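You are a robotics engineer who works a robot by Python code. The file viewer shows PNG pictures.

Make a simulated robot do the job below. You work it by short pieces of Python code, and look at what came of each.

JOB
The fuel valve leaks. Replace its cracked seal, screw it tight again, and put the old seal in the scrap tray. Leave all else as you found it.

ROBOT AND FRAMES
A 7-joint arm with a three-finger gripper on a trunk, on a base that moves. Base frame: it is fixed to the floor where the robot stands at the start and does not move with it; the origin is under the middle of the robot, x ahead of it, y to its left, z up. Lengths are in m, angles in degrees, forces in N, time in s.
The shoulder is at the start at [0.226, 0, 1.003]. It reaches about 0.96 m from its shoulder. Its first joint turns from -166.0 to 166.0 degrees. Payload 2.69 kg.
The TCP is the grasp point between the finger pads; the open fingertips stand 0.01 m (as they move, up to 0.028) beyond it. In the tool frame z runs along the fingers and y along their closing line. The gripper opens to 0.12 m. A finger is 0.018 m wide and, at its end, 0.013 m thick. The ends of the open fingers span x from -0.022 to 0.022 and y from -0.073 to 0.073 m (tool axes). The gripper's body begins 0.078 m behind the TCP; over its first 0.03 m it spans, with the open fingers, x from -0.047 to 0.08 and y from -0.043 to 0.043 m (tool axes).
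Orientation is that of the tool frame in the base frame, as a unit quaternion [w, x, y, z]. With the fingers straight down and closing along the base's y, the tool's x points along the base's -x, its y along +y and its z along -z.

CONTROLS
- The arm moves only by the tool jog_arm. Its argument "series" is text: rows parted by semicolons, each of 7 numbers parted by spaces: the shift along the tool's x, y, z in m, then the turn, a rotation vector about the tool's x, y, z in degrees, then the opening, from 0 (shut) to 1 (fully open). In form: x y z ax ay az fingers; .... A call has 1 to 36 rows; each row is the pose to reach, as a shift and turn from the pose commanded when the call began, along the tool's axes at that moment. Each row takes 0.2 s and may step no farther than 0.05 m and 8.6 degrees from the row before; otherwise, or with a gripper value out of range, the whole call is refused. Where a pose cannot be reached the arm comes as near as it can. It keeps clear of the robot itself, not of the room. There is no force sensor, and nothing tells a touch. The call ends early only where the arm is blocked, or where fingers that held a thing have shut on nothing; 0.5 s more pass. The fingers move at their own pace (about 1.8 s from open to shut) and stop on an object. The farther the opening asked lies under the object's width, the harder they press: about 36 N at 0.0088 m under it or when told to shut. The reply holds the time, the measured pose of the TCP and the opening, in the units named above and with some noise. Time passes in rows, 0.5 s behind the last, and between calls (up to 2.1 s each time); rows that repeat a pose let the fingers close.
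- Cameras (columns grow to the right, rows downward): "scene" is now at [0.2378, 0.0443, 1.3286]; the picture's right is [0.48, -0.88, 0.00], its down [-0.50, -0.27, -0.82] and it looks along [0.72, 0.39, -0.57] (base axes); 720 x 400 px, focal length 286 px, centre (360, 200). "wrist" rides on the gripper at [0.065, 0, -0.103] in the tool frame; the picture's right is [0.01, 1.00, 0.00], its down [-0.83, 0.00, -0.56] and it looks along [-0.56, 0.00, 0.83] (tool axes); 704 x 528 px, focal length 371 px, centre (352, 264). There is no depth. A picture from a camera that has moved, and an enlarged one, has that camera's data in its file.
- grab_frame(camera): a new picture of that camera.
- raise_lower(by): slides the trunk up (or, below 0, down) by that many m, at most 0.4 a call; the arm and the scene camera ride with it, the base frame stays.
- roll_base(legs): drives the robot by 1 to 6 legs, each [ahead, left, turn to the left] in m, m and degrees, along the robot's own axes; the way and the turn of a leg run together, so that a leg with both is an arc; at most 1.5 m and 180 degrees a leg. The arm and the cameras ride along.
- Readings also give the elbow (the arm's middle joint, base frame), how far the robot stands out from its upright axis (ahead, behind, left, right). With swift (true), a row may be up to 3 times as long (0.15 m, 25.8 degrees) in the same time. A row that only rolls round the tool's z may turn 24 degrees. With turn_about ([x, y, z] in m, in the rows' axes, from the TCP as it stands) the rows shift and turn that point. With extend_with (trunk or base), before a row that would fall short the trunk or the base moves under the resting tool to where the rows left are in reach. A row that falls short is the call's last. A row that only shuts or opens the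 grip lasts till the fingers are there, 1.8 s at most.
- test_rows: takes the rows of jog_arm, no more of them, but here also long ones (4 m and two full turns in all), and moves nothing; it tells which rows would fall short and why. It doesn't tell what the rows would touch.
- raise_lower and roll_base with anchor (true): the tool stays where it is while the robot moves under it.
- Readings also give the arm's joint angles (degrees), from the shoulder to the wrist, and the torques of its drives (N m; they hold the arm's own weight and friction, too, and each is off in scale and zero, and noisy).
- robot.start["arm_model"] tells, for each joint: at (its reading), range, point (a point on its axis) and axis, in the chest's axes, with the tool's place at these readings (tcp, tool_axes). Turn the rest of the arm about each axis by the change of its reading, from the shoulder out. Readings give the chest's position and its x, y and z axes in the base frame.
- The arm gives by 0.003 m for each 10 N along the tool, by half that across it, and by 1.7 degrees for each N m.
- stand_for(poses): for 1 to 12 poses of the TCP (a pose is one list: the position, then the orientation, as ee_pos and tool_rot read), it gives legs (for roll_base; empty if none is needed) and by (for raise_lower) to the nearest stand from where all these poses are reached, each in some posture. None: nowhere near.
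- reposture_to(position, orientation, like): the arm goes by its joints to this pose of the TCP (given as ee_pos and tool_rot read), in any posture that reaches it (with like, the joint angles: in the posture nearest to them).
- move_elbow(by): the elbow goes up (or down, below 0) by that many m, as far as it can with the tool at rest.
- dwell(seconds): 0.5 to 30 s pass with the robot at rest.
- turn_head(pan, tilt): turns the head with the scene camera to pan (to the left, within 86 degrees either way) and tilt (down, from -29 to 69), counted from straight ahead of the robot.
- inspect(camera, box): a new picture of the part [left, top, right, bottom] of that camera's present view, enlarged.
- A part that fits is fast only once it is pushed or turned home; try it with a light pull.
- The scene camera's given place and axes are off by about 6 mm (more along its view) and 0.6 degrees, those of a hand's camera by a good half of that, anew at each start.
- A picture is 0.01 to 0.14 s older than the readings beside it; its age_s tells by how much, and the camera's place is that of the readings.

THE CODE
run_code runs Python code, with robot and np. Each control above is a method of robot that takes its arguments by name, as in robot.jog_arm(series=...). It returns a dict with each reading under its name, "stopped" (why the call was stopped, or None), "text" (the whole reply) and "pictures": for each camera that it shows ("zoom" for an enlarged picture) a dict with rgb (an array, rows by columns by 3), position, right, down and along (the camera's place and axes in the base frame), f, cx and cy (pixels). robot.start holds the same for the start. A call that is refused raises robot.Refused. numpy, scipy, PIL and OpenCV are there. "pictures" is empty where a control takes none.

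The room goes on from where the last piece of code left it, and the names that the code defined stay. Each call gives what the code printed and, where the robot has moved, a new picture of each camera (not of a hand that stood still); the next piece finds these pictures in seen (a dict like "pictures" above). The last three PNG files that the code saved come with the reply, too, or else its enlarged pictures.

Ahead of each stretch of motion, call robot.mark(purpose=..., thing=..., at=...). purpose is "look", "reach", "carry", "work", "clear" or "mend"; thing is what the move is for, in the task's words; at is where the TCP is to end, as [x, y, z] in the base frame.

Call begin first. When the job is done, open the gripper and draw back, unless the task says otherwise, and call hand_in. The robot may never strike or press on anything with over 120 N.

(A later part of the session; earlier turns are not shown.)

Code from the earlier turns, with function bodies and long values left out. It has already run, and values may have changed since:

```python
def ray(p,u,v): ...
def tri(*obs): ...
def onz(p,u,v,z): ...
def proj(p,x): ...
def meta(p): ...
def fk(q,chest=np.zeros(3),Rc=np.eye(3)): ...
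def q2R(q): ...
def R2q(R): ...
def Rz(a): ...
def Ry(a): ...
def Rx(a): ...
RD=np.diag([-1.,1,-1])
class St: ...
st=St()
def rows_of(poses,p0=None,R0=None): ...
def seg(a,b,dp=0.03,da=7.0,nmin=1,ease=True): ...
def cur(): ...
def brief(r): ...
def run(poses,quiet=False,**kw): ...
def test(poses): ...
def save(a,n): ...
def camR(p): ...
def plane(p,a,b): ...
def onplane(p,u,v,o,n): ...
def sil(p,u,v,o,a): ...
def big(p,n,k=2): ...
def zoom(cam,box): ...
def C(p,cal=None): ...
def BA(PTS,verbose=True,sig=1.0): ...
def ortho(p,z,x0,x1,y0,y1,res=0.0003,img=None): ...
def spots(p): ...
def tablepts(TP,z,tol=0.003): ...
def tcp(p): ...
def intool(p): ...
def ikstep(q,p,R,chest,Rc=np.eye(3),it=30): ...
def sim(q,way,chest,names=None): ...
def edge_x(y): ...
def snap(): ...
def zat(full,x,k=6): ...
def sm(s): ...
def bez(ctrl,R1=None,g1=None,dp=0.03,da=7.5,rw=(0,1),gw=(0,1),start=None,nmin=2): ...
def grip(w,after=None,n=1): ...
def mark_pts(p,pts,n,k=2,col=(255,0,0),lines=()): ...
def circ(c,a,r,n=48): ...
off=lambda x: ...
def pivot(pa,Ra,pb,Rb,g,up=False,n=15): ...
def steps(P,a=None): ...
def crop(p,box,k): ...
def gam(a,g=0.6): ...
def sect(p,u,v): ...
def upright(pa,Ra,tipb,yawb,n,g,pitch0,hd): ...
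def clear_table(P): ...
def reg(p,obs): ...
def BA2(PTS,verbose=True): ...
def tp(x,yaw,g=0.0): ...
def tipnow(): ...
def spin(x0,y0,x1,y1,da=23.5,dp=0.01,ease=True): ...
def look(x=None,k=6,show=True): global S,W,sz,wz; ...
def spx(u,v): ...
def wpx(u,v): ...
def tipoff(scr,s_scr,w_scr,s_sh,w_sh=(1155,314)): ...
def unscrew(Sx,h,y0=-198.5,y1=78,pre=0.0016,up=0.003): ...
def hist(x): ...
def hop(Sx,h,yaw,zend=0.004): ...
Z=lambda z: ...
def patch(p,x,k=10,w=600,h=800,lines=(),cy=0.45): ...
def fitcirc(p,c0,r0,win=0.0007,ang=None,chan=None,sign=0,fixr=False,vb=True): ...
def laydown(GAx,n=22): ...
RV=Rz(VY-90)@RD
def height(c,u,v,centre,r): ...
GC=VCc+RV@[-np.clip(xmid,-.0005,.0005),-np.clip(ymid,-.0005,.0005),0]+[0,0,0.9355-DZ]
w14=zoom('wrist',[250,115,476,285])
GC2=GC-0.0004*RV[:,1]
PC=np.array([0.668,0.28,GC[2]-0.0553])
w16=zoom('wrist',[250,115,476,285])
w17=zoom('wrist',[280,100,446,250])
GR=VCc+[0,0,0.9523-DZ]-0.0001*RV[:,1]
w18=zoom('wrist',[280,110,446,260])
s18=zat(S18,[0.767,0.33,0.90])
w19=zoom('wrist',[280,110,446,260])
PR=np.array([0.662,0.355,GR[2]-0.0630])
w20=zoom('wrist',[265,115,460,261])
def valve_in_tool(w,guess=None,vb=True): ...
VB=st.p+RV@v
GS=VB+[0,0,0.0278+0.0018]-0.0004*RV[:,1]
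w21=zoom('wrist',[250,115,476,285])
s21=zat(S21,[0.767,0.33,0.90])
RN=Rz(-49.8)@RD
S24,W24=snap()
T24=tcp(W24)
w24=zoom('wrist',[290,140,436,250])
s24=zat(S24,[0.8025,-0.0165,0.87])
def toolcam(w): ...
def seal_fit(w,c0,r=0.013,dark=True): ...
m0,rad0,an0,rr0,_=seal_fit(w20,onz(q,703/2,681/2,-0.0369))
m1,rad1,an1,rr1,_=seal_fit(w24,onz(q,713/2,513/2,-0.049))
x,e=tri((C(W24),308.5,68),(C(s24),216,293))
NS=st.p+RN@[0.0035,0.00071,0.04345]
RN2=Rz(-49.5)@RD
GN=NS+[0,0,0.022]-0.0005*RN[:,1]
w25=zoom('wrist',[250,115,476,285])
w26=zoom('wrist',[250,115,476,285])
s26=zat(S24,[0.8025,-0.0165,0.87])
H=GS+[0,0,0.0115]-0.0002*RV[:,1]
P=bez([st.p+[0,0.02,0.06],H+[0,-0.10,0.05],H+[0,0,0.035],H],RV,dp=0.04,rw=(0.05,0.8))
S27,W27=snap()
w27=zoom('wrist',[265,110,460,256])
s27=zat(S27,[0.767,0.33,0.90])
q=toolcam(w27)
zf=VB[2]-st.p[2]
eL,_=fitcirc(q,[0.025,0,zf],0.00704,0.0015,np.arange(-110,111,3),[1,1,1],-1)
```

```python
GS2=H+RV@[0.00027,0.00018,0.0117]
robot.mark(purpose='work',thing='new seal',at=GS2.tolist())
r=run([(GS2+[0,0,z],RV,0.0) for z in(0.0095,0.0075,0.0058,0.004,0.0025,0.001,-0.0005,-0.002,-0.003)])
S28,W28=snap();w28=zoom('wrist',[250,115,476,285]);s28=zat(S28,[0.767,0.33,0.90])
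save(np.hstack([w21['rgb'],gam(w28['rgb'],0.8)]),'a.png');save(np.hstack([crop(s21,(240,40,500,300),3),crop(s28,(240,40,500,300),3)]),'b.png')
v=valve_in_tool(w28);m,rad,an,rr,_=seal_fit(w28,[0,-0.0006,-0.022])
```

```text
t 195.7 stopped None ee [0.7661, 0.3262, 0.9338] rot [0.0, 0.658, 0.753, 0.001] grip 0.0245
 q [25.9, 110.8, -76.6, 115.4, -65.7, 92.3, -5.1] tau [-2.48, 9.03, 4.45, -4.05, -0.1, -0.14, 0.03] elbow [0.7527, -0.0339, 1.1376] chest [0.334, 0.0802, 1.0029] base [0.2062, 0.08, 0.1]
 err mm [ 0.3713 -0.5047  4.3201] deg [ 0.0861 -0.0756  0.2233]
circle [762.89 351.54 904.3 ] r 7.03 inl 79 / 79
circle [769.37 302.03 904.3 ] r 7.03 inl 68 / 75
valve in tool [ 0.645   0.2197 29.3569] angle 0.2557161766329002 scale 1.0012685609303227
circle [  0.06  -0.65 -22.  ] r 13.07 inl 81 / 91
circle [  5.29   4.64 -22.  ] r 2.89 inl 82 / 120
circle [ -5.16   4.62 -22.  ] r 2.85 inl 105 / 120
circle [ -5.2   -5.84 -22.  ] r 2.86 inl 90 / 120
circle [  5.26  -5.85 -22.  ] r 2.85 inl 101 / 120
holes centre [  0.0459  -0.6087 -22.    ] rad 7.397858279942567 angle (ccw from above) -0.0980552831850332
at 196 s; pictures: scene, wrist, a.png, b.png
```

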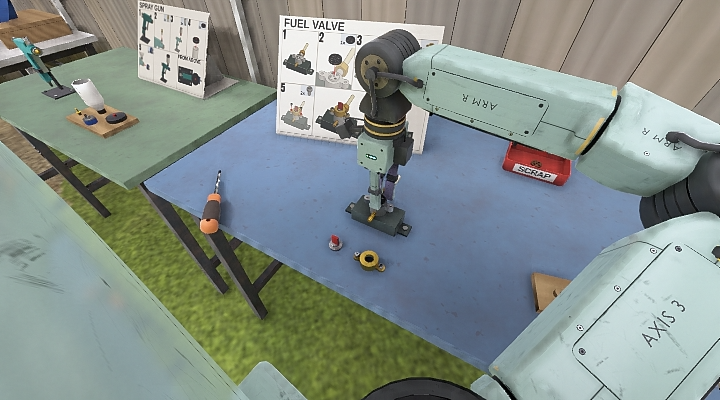

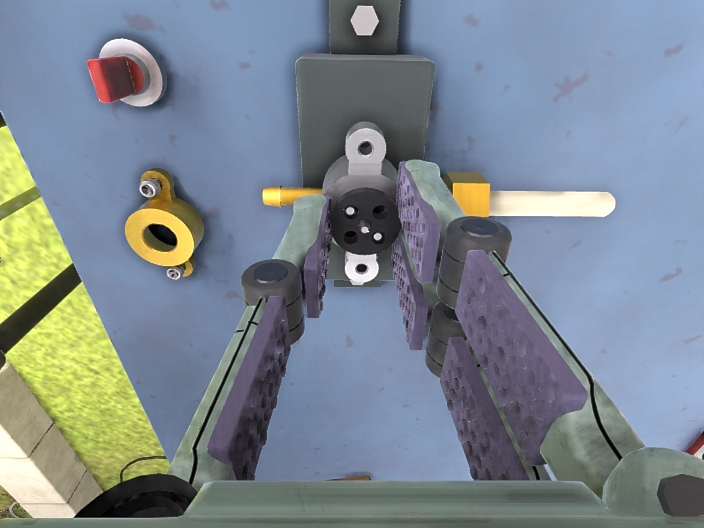

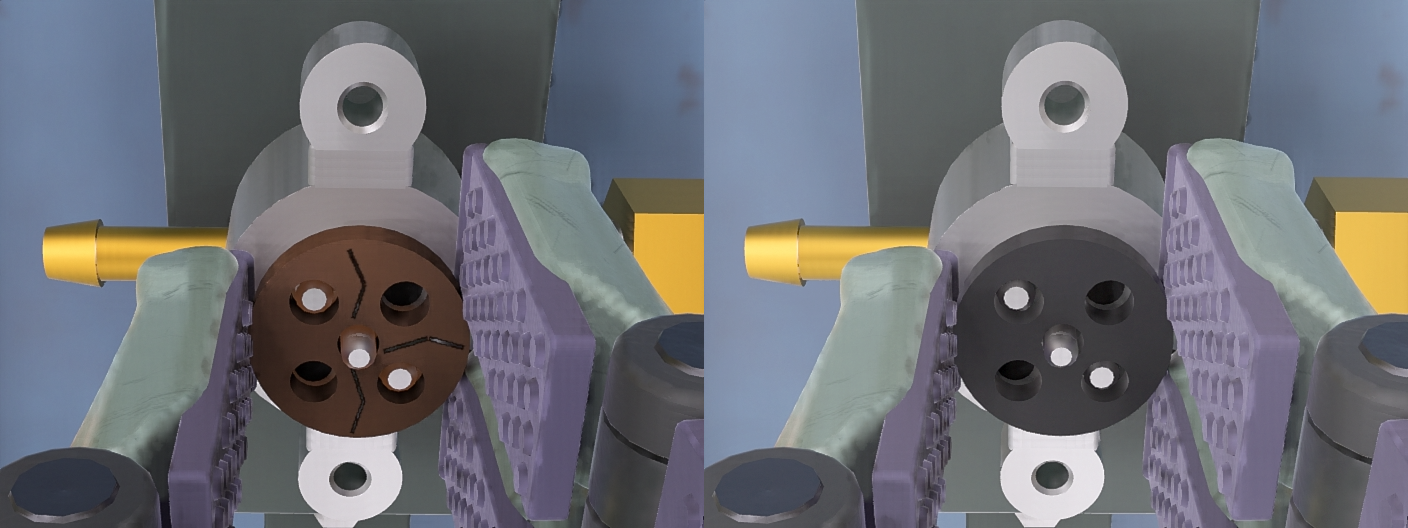

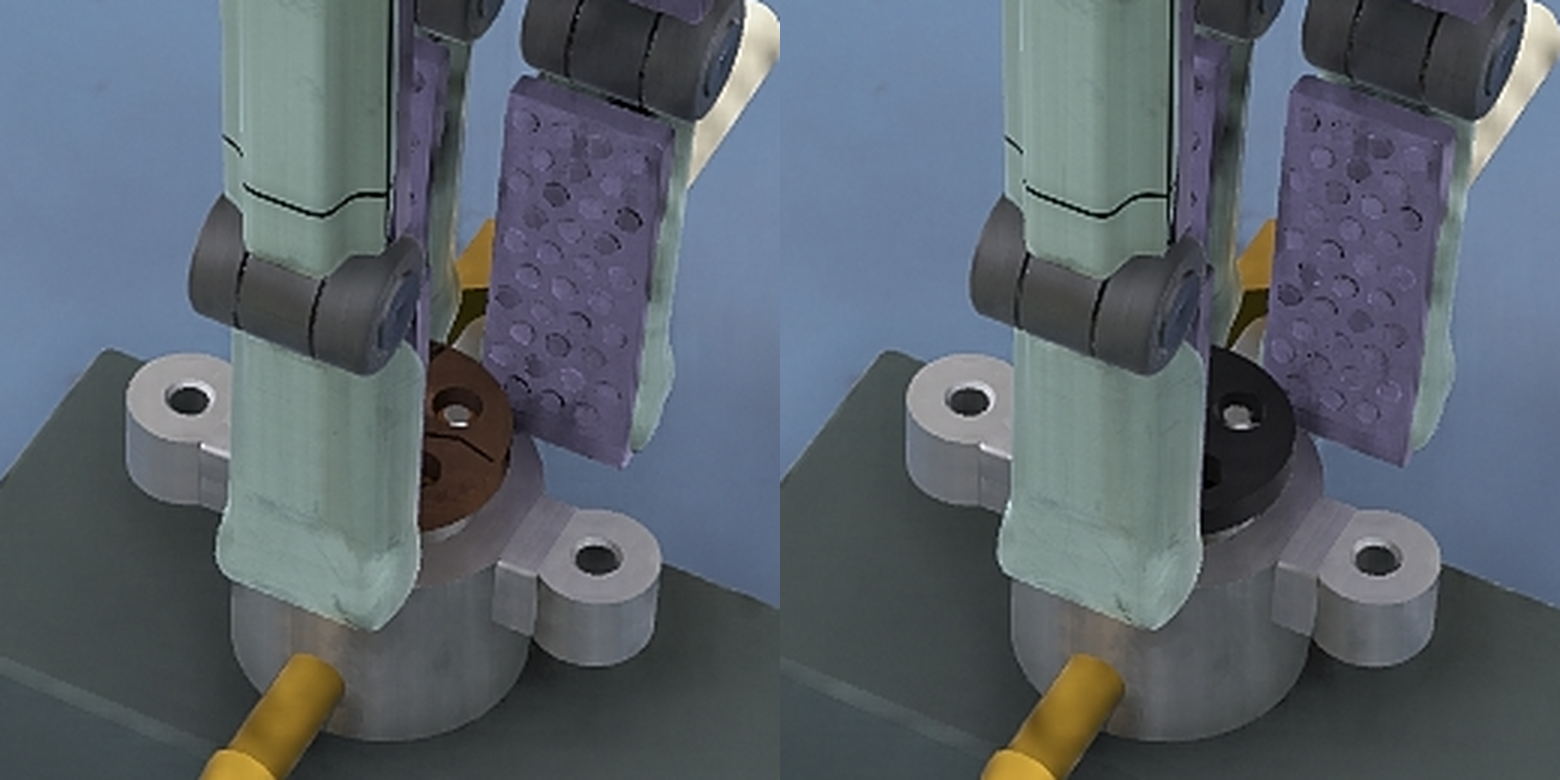

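```python
v=valve_in_tool(w21);m,rad,an,rr,_=seal_fit(w21,[0,-0.0006,-(v[2]-0.008)])
print('--- rotor when gripped');q=toolcam(w18);zf=VB[2]-GR[2]
eL,_=fitcirc(q,[0.025,0,zf],0.00704,0.0015,np.arange(-110,111,3),[1,1,1],-1)
fitcirc(q,[0,0,zf+0.008],0.013,0.0008,np.arange(-5,60,1),[-1,0,1],-1,fixr=True)
q=toolcam(w19);fitcirc(q,[0,0,zf+0.008],0.013,0.0008,np.arange(-5,60,1),[-1,0,1],-1,fixr=True)
```

```text
circle [762.81 350.8  904.3 ] r 6.99 inl 79 / 79
circle [769.23 301.6  904.3 ] r 6.99 inl 68 / 75
valve in tool [ 0.5616  0.4717 29.1972] angle 0.2185224682086871 scale 1.0076364381896386
circle [  0.37  -0.7  -21.2 ] r 13.1 inl 71 / 91
circle [  5.64   4.74 -21.2 ] r 2.85 inl 106 / 120
circle [ -4.83   4.7  -21.2 ] r 2.84 inl 111 / 120
circle [ -4.98  -5.77 -21.2 ] r 2.85 inl 94 / 120
circle [  5.5   -5.71 -21.2 ] r 2.84 inl 115 / 120
holes centre [  0.3312  -0.5095 -21.1972] rad 7.401999984961069 angle (ccw from above) -0.27789623126126095
--- rotor when gripped
circle [ 24.3   -0.12 -48.22] r 7.05 inl 67 / 74
circle [ -0.72   0.05 -40.22] r 13.0 inl 65 / 65
circle [ -0.72   0.06 -40.22] r 13.0 inl 51 / 65
at 196 s; pictures: none, as the robot has not moved
```

```python
GS3=GS2+RV@[0.0001,-0.0002,0]
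r=run([(GS3+[0,0,z],RV,0.0) for z in(-0.005,-0.007,-0.007,-0.003,0.0,0.0012)])
w29=zoom('wrist',[250,115,476,285]);s29=zat(S28,[0.767,0.33,0.90])
save(np.hstack([crop(s28,(300,120,460,280),5),crop(s29,(300,120,460,280),5)]),'b.png')
v=valve_in_tool(w29);m,rad,an,rr,_=seal_fit(w29,[0,-0.0006,-0.0214])
```

```text
t 197.1 stopped None ee [0.7652, 0.3267, 0.9344] rot [0.0, 0.658, 0.753, 0.001] grip 0.0245
 q [25.8, 110.9, -76.5, 115.4, -65.5, 92.4, -5.0] tau [-2.2, 10.68, 7.54, -5.45, 0.19, -0.25, 0.01] elbow [0.7495, -0.0332, 1.1383] chest [0.3343, 0.0804, 1.0025] base [0.2062, 0.08, 0.1]
 err mm [-0.3173 -0.0778  0.7201] deg [ 0.0861 -0.0756  0.2233]
circle [761.72 351.13 904.3 ] r 7.06 inl 79 / 79
circle [768.2  301.47 904.3 ] r 7.07 inl 72 / 75
valve in tool [-0.1056  0.6266 29.7835] angle 0.26030663069604704 scale 0.998379860837378
circle [  0.23  -0.58 -21.4 ] r 13.04 inl 80 / 91
circle [  5.41   4.62 -21.4 ] r 2.88 inl 95 / 120
circle [ -5.04   4.59 -21.4 ] r 2.83 inl 97 / 120
circle [ -4.96  -5.83 -21.4 ] r 2.87 inl 92 / 120
circle [  5.46  -5.82 -21.4 ] r 2.84 inl 107 / 120
holes centre [  0.2185  -0.6082 -21.4   ] rad 7.374492295887621 angle (ccw from above) 0.22813347086694336
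at 197 s; pictures: scene, wrist, b.png
```

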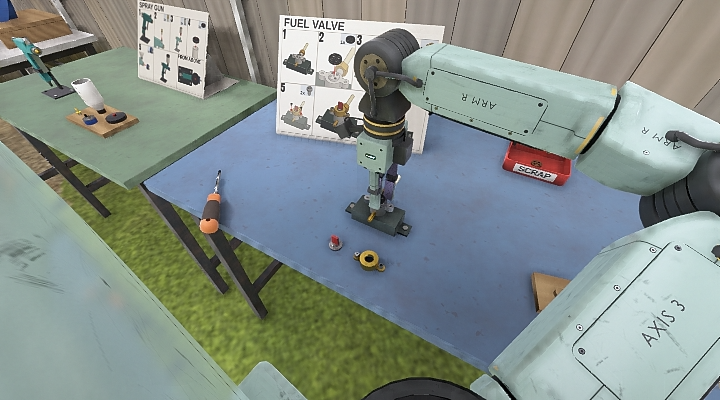

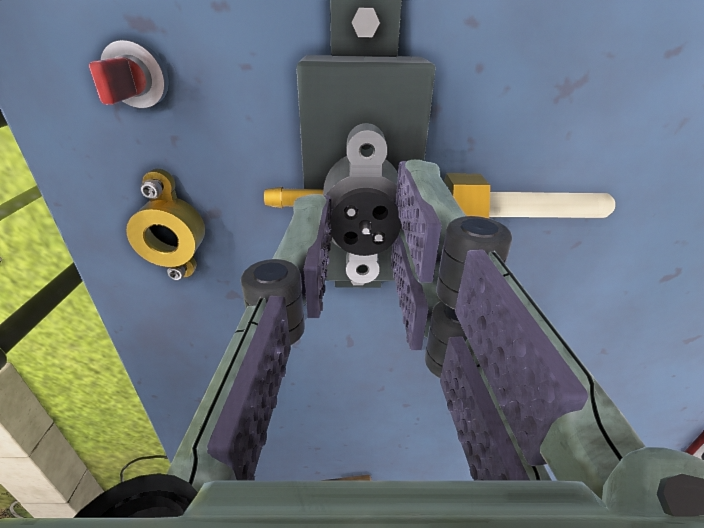

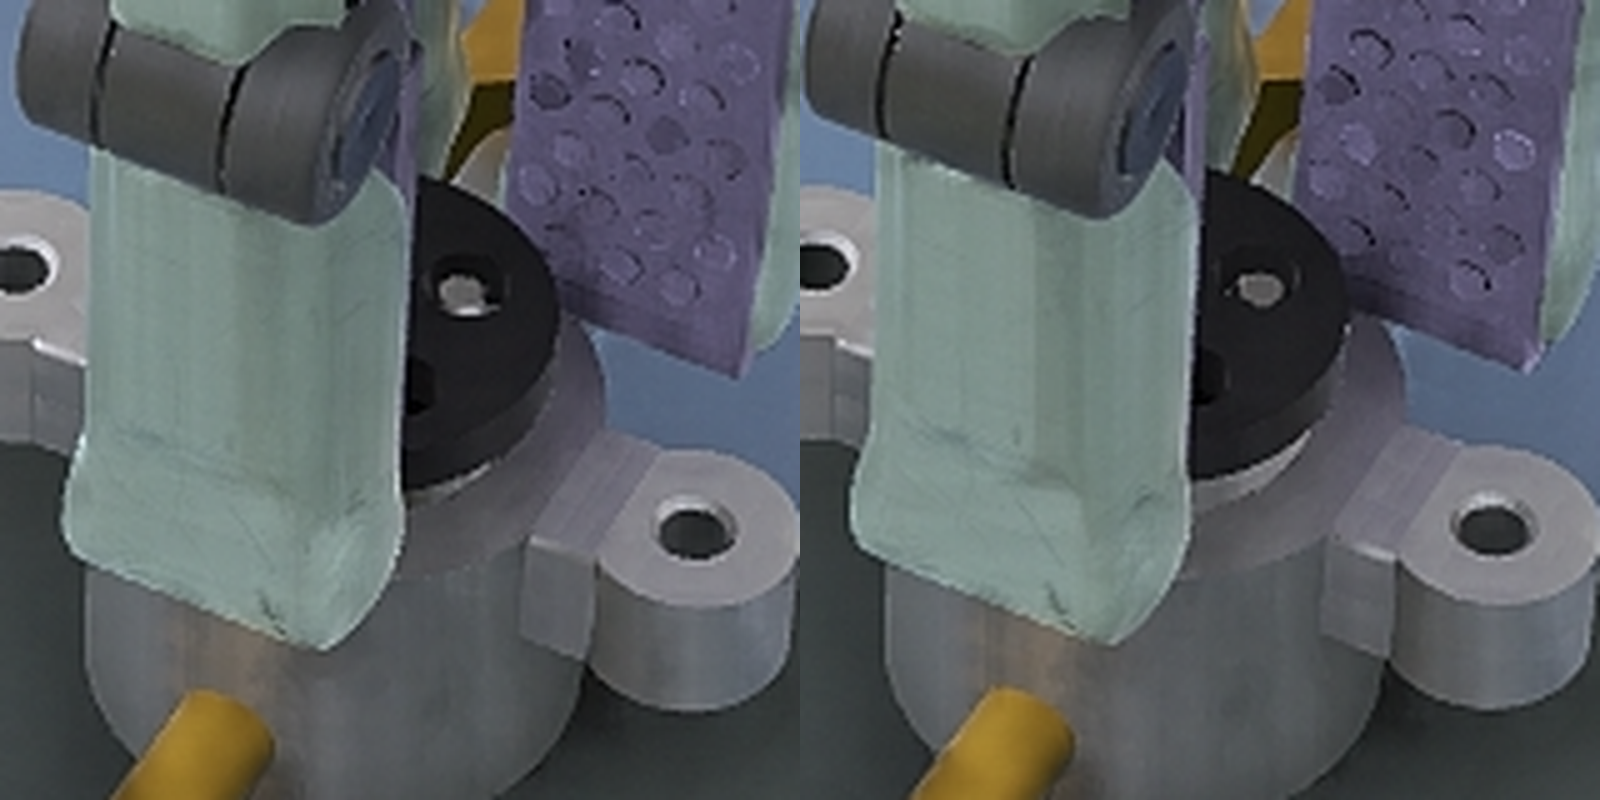

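```python
GS4=GS3+RV@[-0.0003,0,0]+[0,0,-0.0005]
r=run([(GS4,RV,0.0),(GS4,RV,0.0),(GS4,RV,0.036/0.12)],quiet=True)
robot.mark(purpose='reach',thing='valve rotor with the red tab',at=PR.tolist())
H=PR+[0,0,0.022]
P=bez([GS4+[0,0,0.05],GS4+[-0.01,0,0.05],PR+[0,0,0.09],H],RV,0.02/0.12,dp=0.025,gw=(0.5,0.9))
r=run(P)
S30,W30=snap();w30=zoom('wrist',[280,100,446,250]);s30=zat(S30,[0.767,0.33,0.90]);w30v=zat(W30,[0.767,0.326,0.90],3)
q=toolcam(w30);c,rr=fitcirc(q,[0,0,-0.057],0.013,0.0015,np.arange(90,271,2),None)
q=toolcam(w17);fitcirc(q,[0.0004,0.0004,-0.0578],0.013,0.0005,np.arange(90,271,2),None)
save(np.hstack([w17['rgb'],w30['rgb']]),'a.png');big(w30v,'b.png')
```

```text
t 200.5 stopped None ee [0.6617, 0.3549, 0.9113] rot [0.001, 0.659, 0.753, 0.001] grip 0.0208
 q [17.8, 109.1, -74.3, 127.0, -65.6, 90.6, 14.6] tau [-1.91, 9.3, 6.69, -5.75, -0.1, -0.01, -0.01] elbow [0.767, 0.0106, 1.1313] chest [0.3342, 0.0803, 1.0022] base [0.2062, 0.08, 0.1]
 err mm [-0.3 -0.1  1. ] deg [ 0.0106 -0.1616  0.1371]
circle [  0.3   -0.02 -57.  ] r 13.01 inl 75 / 91
circle [  0.4    0.46 -57.8 ] r 13.02 inl 69 / 91
at 200 s; pictures: scene, wrist, a.png, b.png
```

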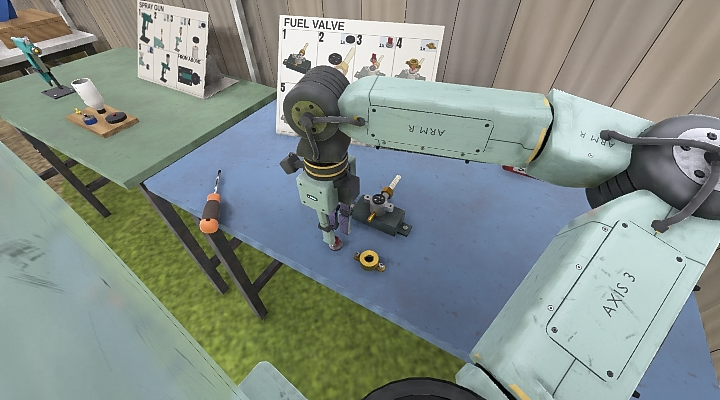

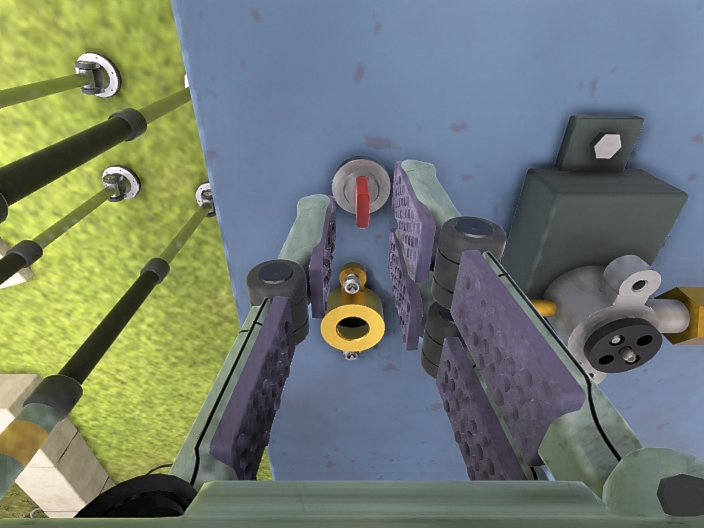

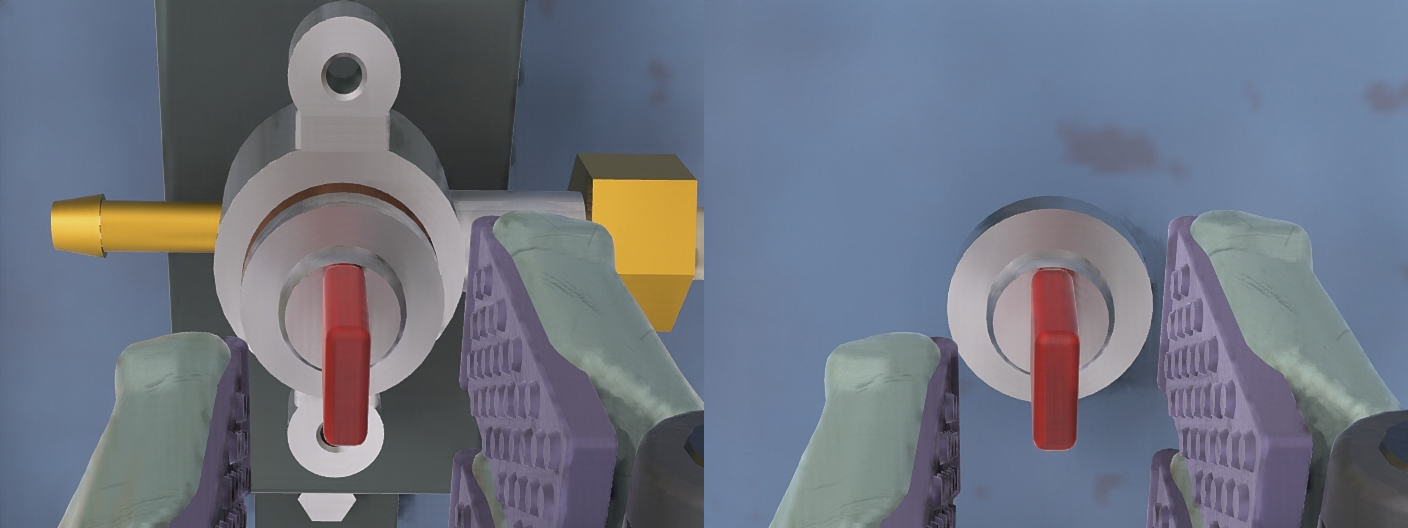

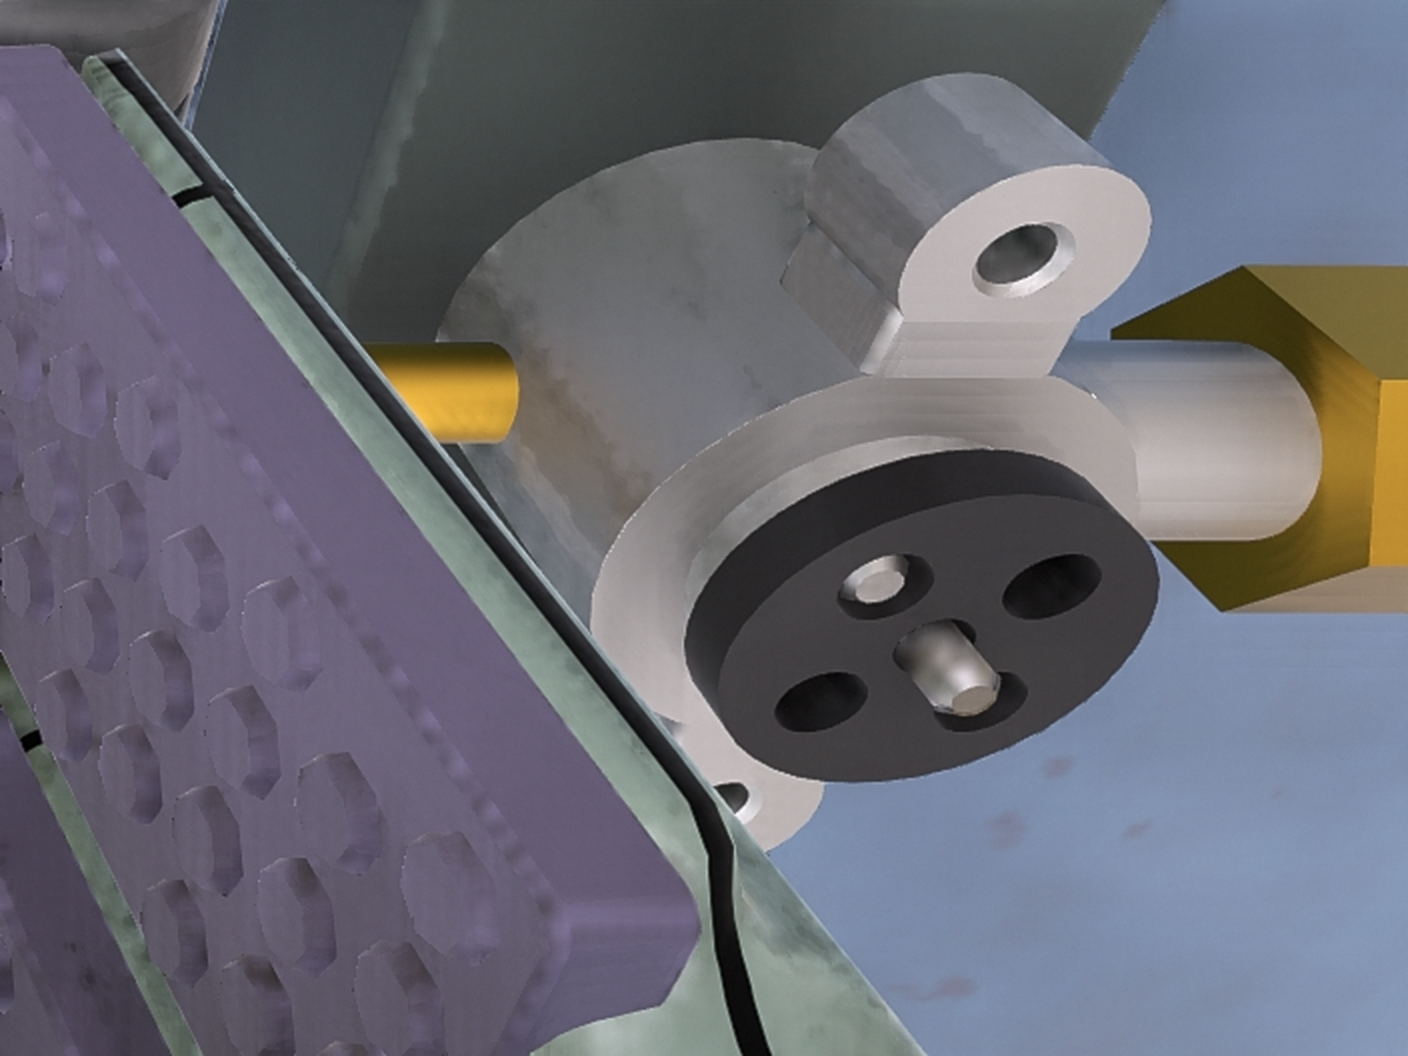

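```python
P=bez([PR+[0,0,0.01],PR],RV,0.014/0.12,dp=0.008)
r=run(P+grip(0.0,P[-1],2),quiet=True);print(r['grip_width']);assert 0.003<r['grip_width']<0.007
robot.mark(purpose='carry',thing='valve rotor with the red tab',at=GR.tolist())
H=GR+[0,0,0.0085]
P=bez([PR+[0,0,0.08],PR+[0.01,0,0.11],H+[0,0,0.04],H],dp=0.025)
r=run(P)
S31,W31=snap();w31=zoom('wrist',[280,110,446,260]);s31=zat(S31,[0.767,0.33,0.90])
save(np.hstack([w19['rgb'],w31['rgb']]),'a.png');save(np.hstack([crop(s18,(240,40,500,300),3),crop(s31,(240,40,500,300),3)]),'b.png')
for w,z in((w18,GR[2]),(w19,GR[2]+0.014),(w31,H[2])):
    q=toolcam(w);print('--');fitcirc(q,[0.025,0,VB[2]-z],0.00704,0.0015,np.arange(-110,111,3),[1,1,1],-1)
    if w is not w18: fitcirc(q,[-0.0005,0,-0.0402],0.013,0.001,np.arange(-6,52,1),[0,0,1],-1,fixr=True)
```

```text
0.0053
t 204.9 stopped None ee [0.7667, 0.327, 0.9627] rot [-0.001, 0.659, 0.753, 0.001] grip 0.0053
 q [24.2, 108.0, -71.3, 113.1, -66.0, 99.2, -3.6] tau [-1.62, 10.62, 7.3, -5.08, 0.0, 0.01, -0.04] elbow [0.7576, -0.0279, 1.1251] chest [0.3342, 0.0804, 1.0022] base [0.2062, 0.08, 0.1]
 err mm [ 0.7183 -0.0657  2.9   ] deg [0.1616 0.0106 0.1371]
--
circle [ 24.3   -0.12 -48.22] r 7.05 inl 67 / 74
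--
circle [ 24.78  -0.2  -62.22] r 7.01 inl 56 / 74
circle [ -0.74   0.08 -40.2 ] r 13.0 inl 54 / 58
--
circle [ 25.4   -0.18 -56.72] r 7.04 inl 64 / 74
circle [ -0.12   0.1  -40.2 ] r 13.0 inl 58 / 58
at 205 s; pictures: scene, wrist, a.png, b.png
```

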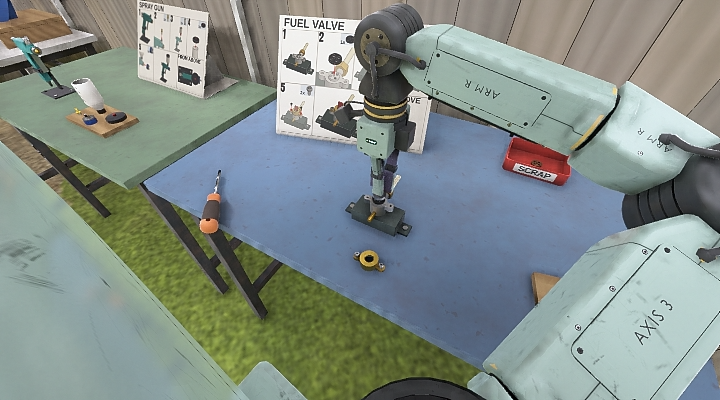

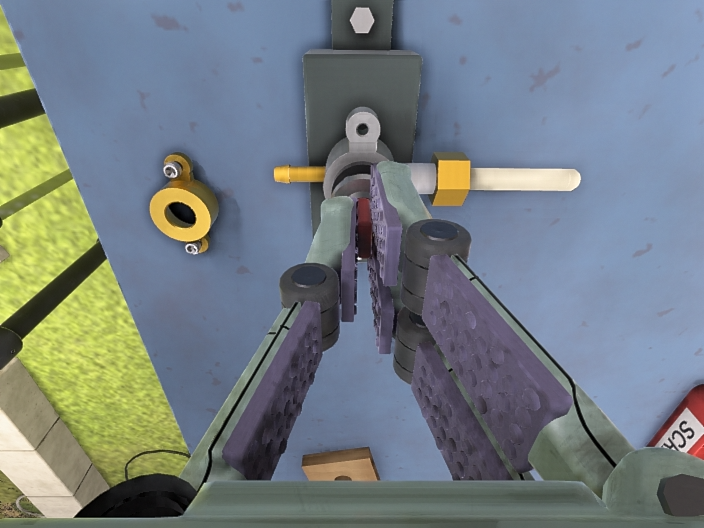

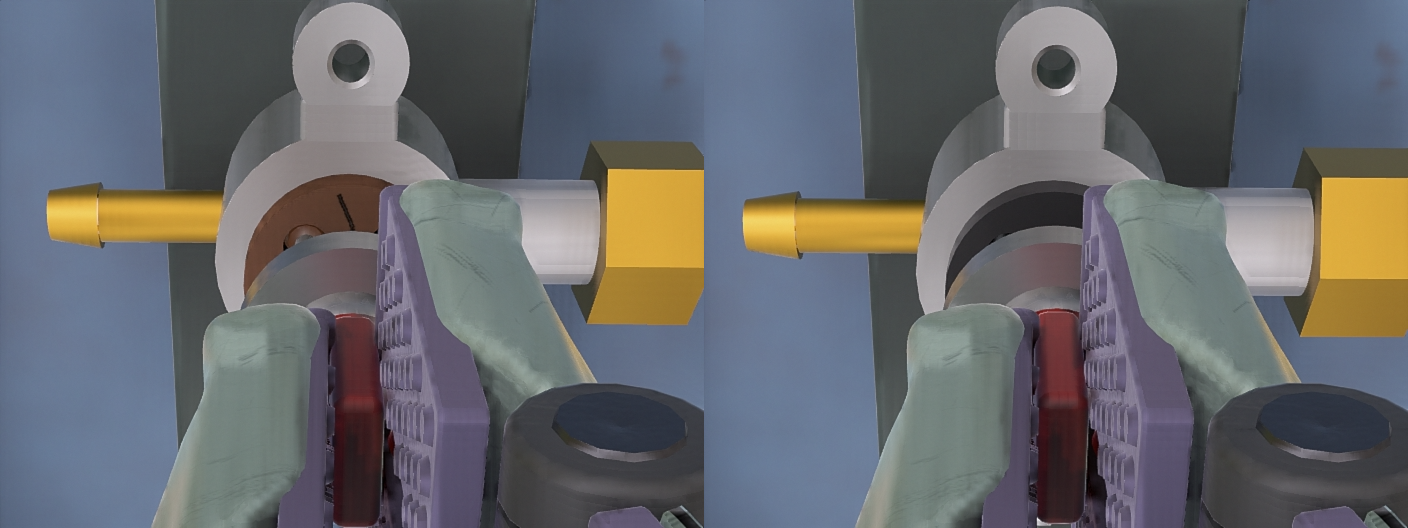

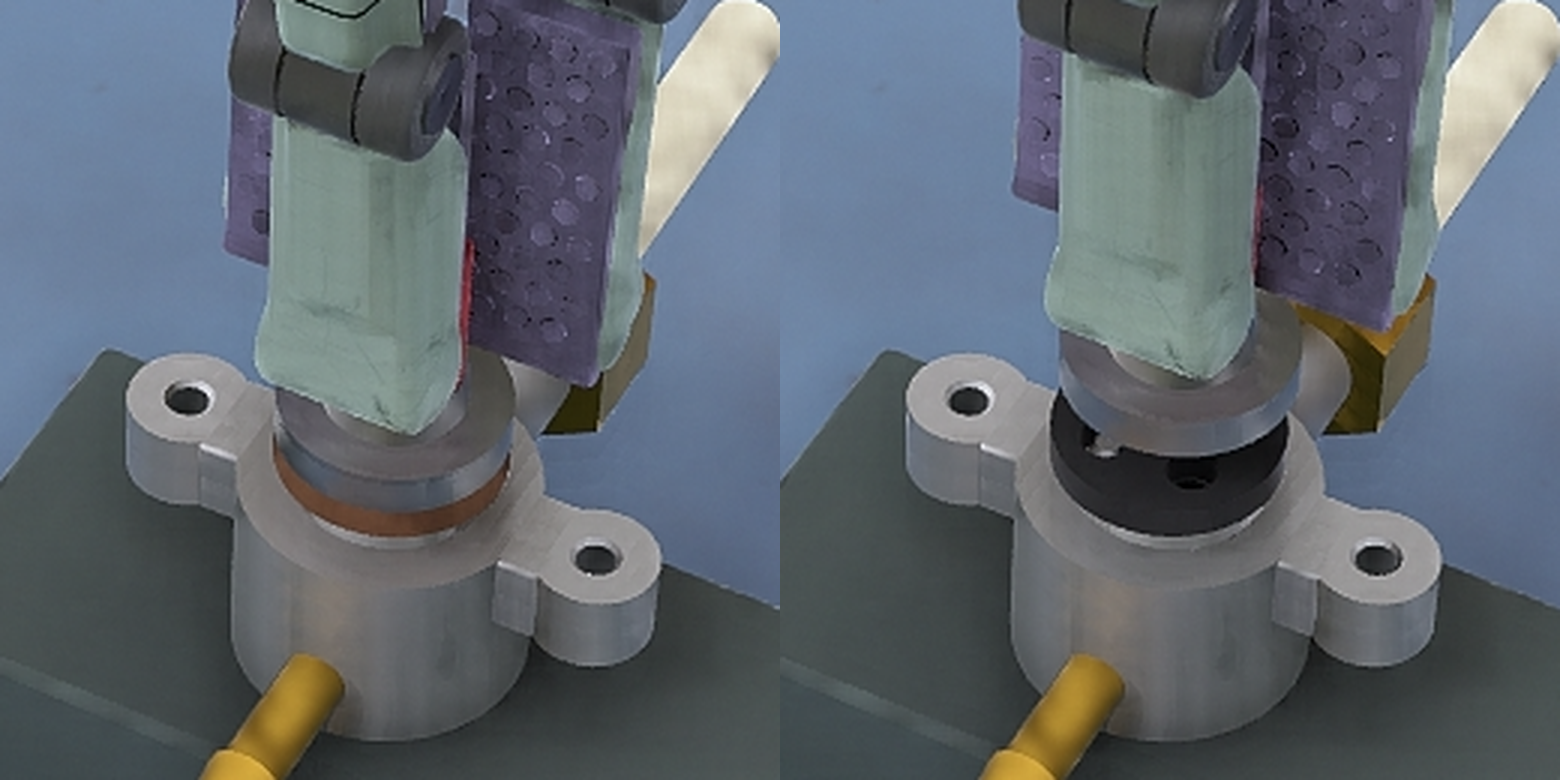

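```python
GR2=GR+RV@[0.0002,0.0001,0]
r=run([(GR2+[0,0,z],RV,0.0) for z in(0.0068,0.005,0.0035,0.002,0.0005,-0.001,-0.002)])
S32,W32=snap();w32=zoom('wrist',[280,110,446,260]);s32=zat(S32,[0.767,0.33,0.90])
save(np.hstack([w18['rgb'],w32['rgb']]),'a.png');save(np.hstack([crop(s18,(240,40,500,300),3),crop(s32,(240,40,500,300),3)]),'b.png')
q=toolcam(w32);fitcirc(q,[0.025,0,VB[2]-GR[2]],0.00704,0.0015,np.arange(-110,111,3),[1,1,1],-1);fitcirc(q,[-0.0005,0,-0.0402],0.013,0.001,np.arange(-6,52,1),[0,0,1],-1,fixr=True)
```

```text
t 206.5 stopped None ee [0.7663, 0.3279, 0.9524] rot [-0.001, 0.659, 0.753, 0.001] grip 0.0053
 q [24.1, 107.4, -72.2, 113.8, -66.8, 98.5, -3.3] tau [-1.81, 10.27, 6.15, -4.49, 0.08, -0.09, -0.01] elbow [0.7593, -0.0266, 1.1205] chest [0.3341, 0.0803, 1.0023] base [0.2062, 0.08, 0.1]
 err mm [0.2452 0.6229 3.1   ] deg [0.1616 0.0106 0.1371]
circle [ 24.45  -0.13 -48.22] r 7.06 inl 66 / 74
circle [ -0.12   0.09 -40.2 ] r 13.0 inl 58 / 58
at 207 s; pictures: scene, wrist, a.png, b.png
```

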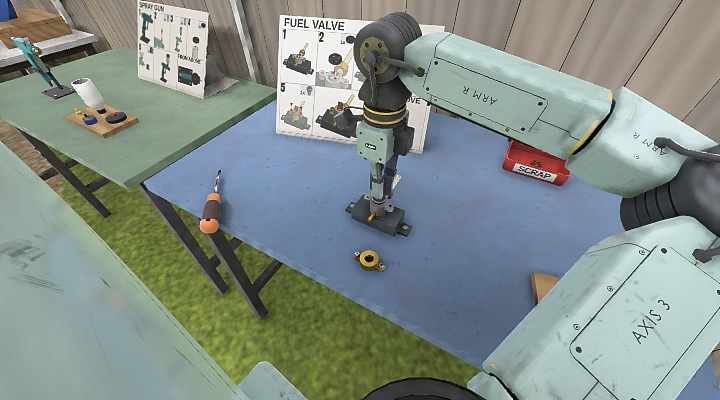

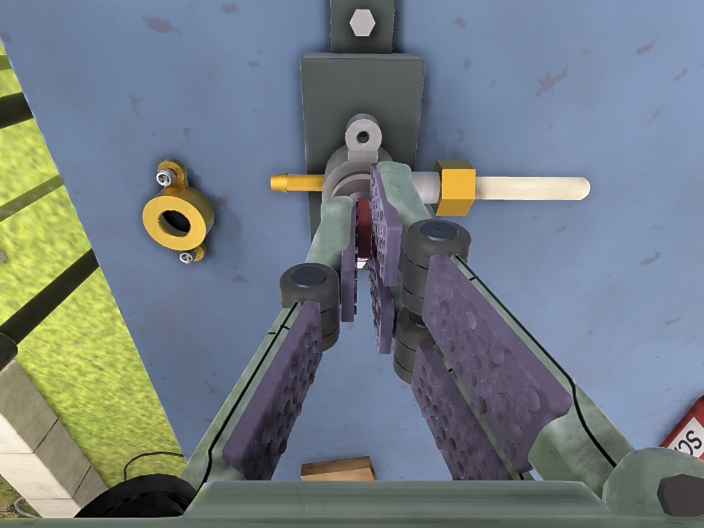

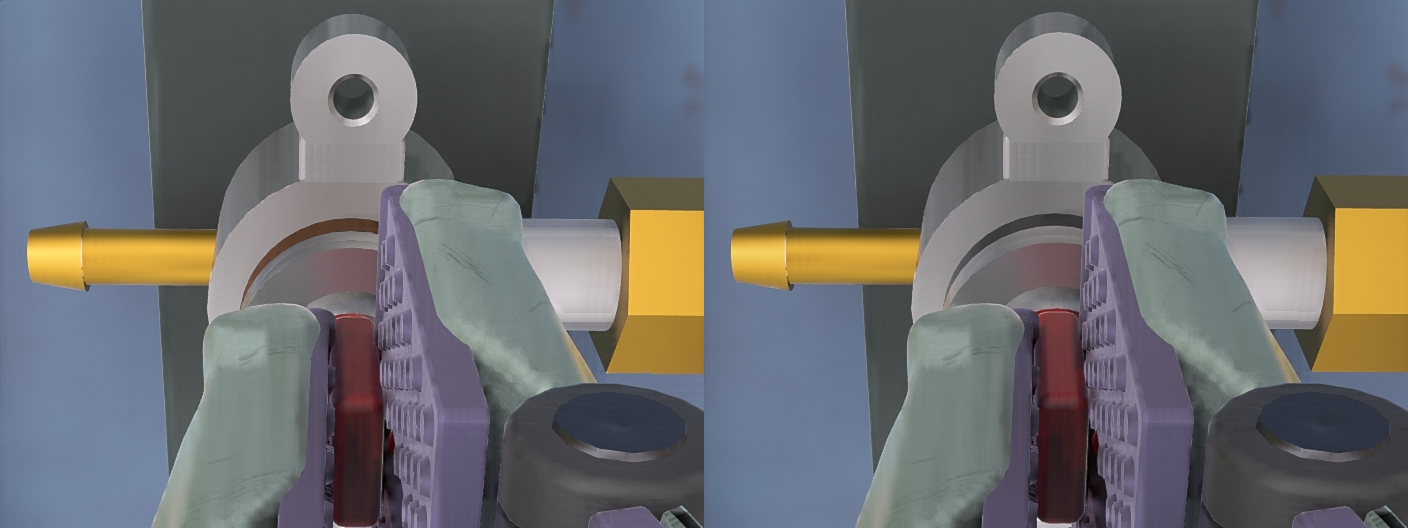

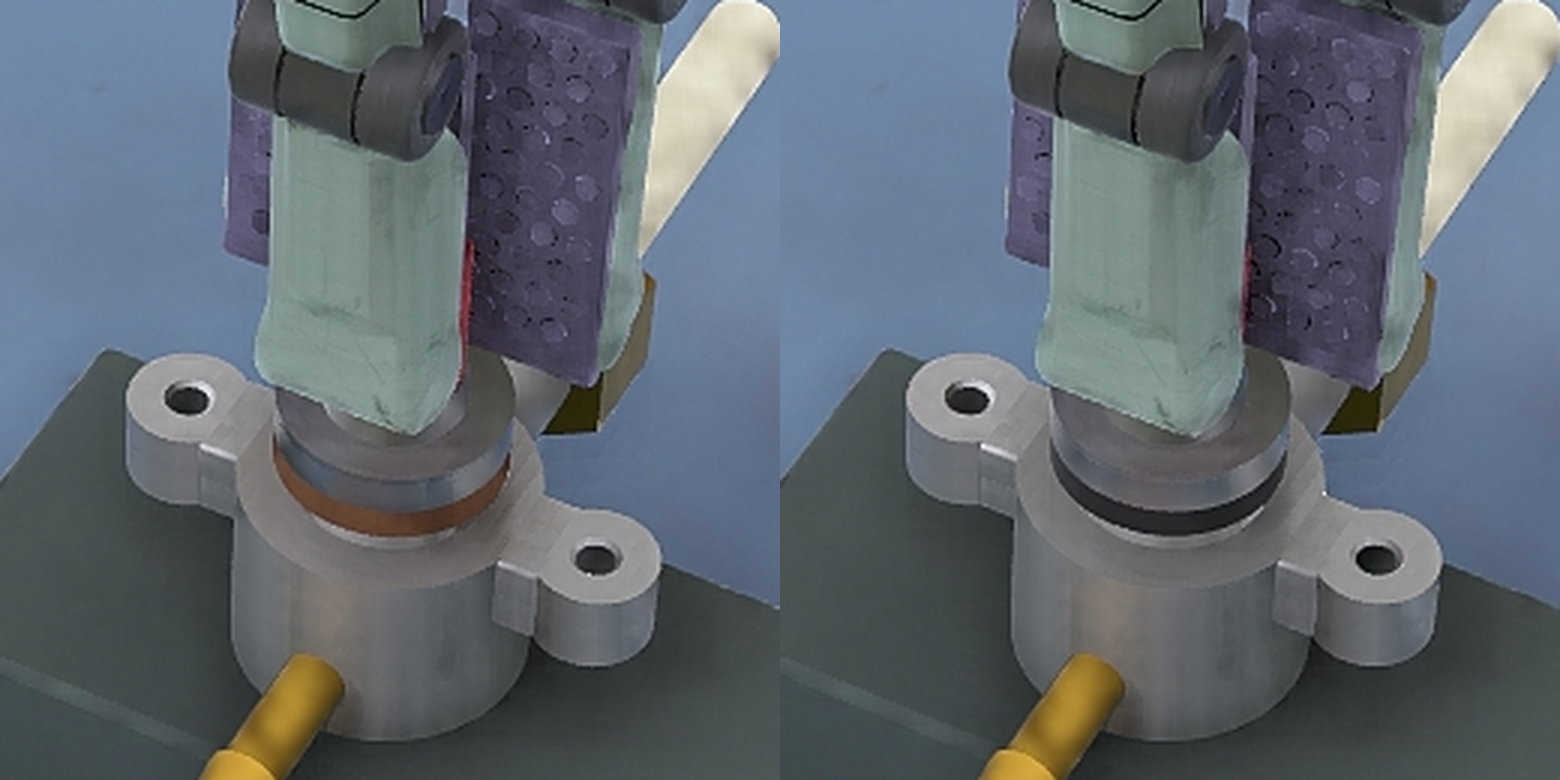

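```python
GR3=GR2+RV@[-0.0005,0,0]+[0,0,-0.0003]
r=run([(GR3,RV,0.0),(GR3,RV,0.0),(GR3,RV,0.02/0.12)],quiet=True)
PC2=PC+[0,0,0.0006]
robot.mark(purpose='reach',thing='valve cover',at=PC2.tolist())
P=bez([GR3+[0,0,0.05],GR3+[-0.01,0,0.06],PC+[0,0,0.11],PC2+[0,0,0.018]],RV,0.046/0.12,dp=0.025,gw=(0.1,0.7))
P+=[(PC2+[0,0,z],RV,0.044/0.12) for z in(0.01,0.004,0.001,0)]
r=run(P+grip(0.0,P[-1],2))
S33,W33=snap();w33=zoom('wrist',[250,115,476,285]);s33=zat(S33,[0.668,0.28,0.865])
save(np.hstack([w16['rgb'],w33['rgb']]),'a.png');save(crop(s33,(230,60,490,320),3),'b.png')
def cover_fit(w,z=-0.0152):
    q=toolcam(w)
    c,rc=fitcirc(q,[0,-0.0004,z],0.017,0.0012,list(range(-50,51,2))+list(range(125,236,2)),[1,1,0],-1)
    ci,_=fitcirc(q,c,0.00905,0.0004,None,[1,1,0],1)
    e,_=fitcirc(q,c+[0.025,0,-0.012],0.00705,0.001,np.arange(-110,111,3),[1,1,-1],-1)
    print('cover angle',np.degrees(np.arctan2(*(e-c)[[1,0]])));return c,e
cover_fit(w14);cover_fit(w33);
```

```text
t 211.9 stopped None ee [0.6679, 0.2803, 0.8808] rot [-0.002, 0.659, 0.752, -0.001] grip 0.0333
 q [31.6, 103.6, -73.3, 137.3, -68.4, 90.7, 10.3] tau [-1.59, 9.14, 6.32, -5.2, 0.03, 0.02, 0.01] elbow [0.7455, -0.0725, 1.0972] chest [0.3342, 0.0804, 1.0023] base [0.2062, 0.08, 0.1]
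 err mm [-0.1    0.3    0.766] deg [0.065  0.2479 0.0616]
circle [  0.55  -0.4  -15.2 ] r 16.96 inl 88 / 107
circle [  0.56  -0.39 -15.2 ] r 9.03 inl 96 / 120
circle [ 25.27  -0.35 -27.2 ] r 7.06 inl 66 / 74
cover angle 0.10364404930213116
circle [  0.46  -0.39 -15.2 ] r 17.03 inl 102 / 107
circle [  0.47  -0.39 -15.2 ] r 9.06 inl 94 / 120
circle [ 25.23  -0.38 -27.2 ] r 7.06 inl 74 / 74
cover angle 0.028237741541952903
at 212 s; pictures: scene, wrist, a.png, b.png
```

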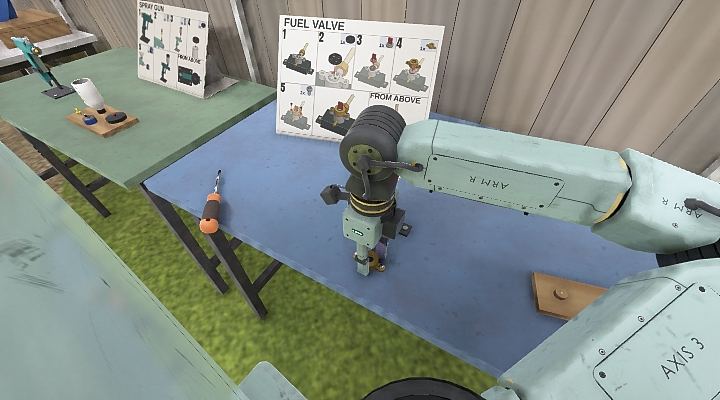

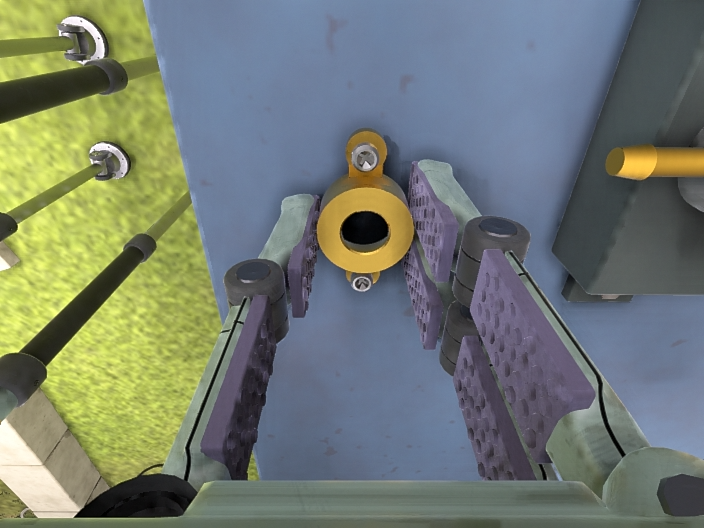

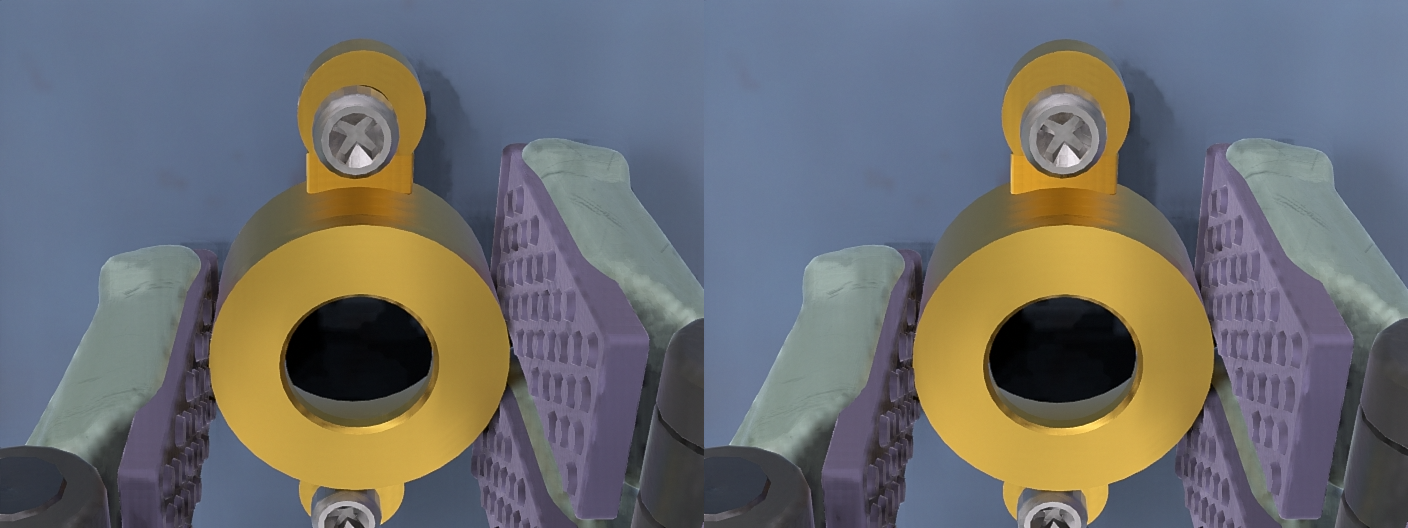

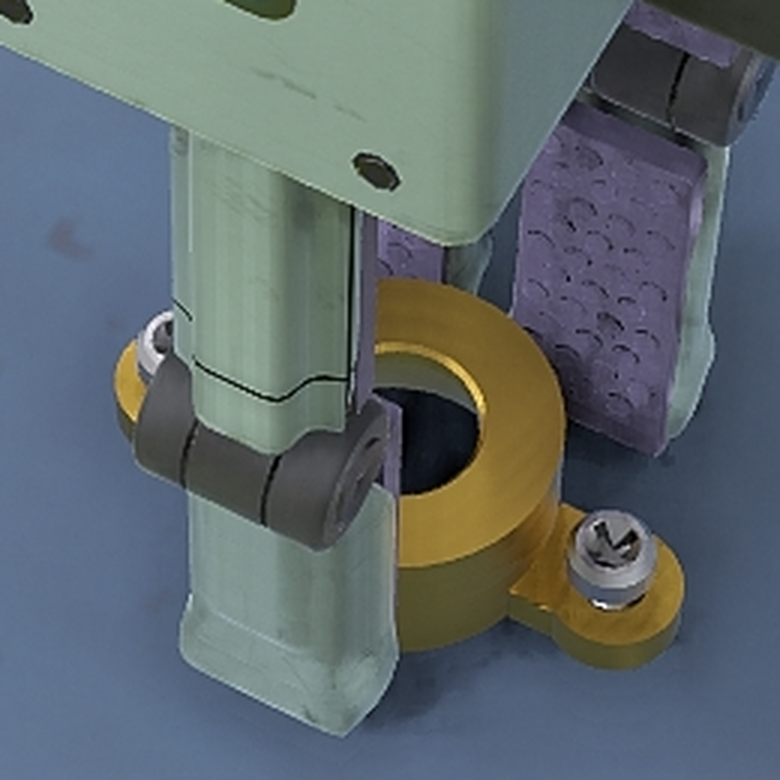

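```python
robot.mark(purpose='carry',thing='valve cover with its screws',at=GC2.tolist())
GC3=np.array([*(VB+RV@[-0.0002,-0.0004,0])[:2],GC[2]]);print(GC2,GC3)
P=[(PC2+[0,0,z],RV,0.0) for z in(0.002,0.006)]
P+=bez([PC2+[0,0,0.12],GC3+[-0.008,0,0.07],GC3+[0,0,0.043]],start=P[-1],dp=0.022)
P+=[(GC3+[0,0,z],RV,0.0) for z in(0.038,0.034,0.03,0.0275)]
for p,_,_ in P: 
    d=np.linalg.norm((p-GC3)[:2]);assert d<0.002 or d>0.035 or p[2]-GC3[2]>0.043
r=run(P)
S34,W34=snap();w34=zoom('wrist',[250,95,476,265]);s34=zat(S34,[0.767,0.33,0.91])
q=toolcam(w34);zf=VB[2]-st.p[2]
eL,_=fitcirc(q,[0.025,0,zf],0.00704,0.0012,np.arange(-80,81,2),[1,1,1],-1,fixr=True)
cover_fit(w34);big(w34,'a.png');save(crop(s34,(240,20,500,320),3),'b.png')
```

```text
[0.7663 0.3267 0.9347] [0.7658 0.3262 0.9347]
t 216.0 stopped None ee [0.7659, 0.3271, 0.963] rot [-0.002, 0.659, 0.752, -0.001] grip 0.0333
 q [24.3, 108.1, -71.0, 112.8, -65.5, 99.3, -3.9] tau [-1.77, 10.54, 7.49, -5.06, -0.06, -0.05, -0.01] elbow [0.7571, -0.029, 1.1232] chest [0.3342, 0.0804, 1.0023] base [0.2062, 0.08, 0.1]
 err mm [0.0903 0.8587 0.766 ] deg [0.065  0.2479 0.0616]
circle [ 25.41  -0.88 -59.15] r 7.04 inl 72 / 81
circle [  0.47  -0.39 -15.2 ] r 17.02 inl 64 / 107
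circle [  0.47  -0.39 -15.2 ] r 9.06 inl 105 / 120
circle [ 25.25  -0.38 -27.2 ] r 7.05 inl 74 / 74
cover angle 0.018428898329278312
at 216 s; pictures: scene, wrist, a.png, b.png
```

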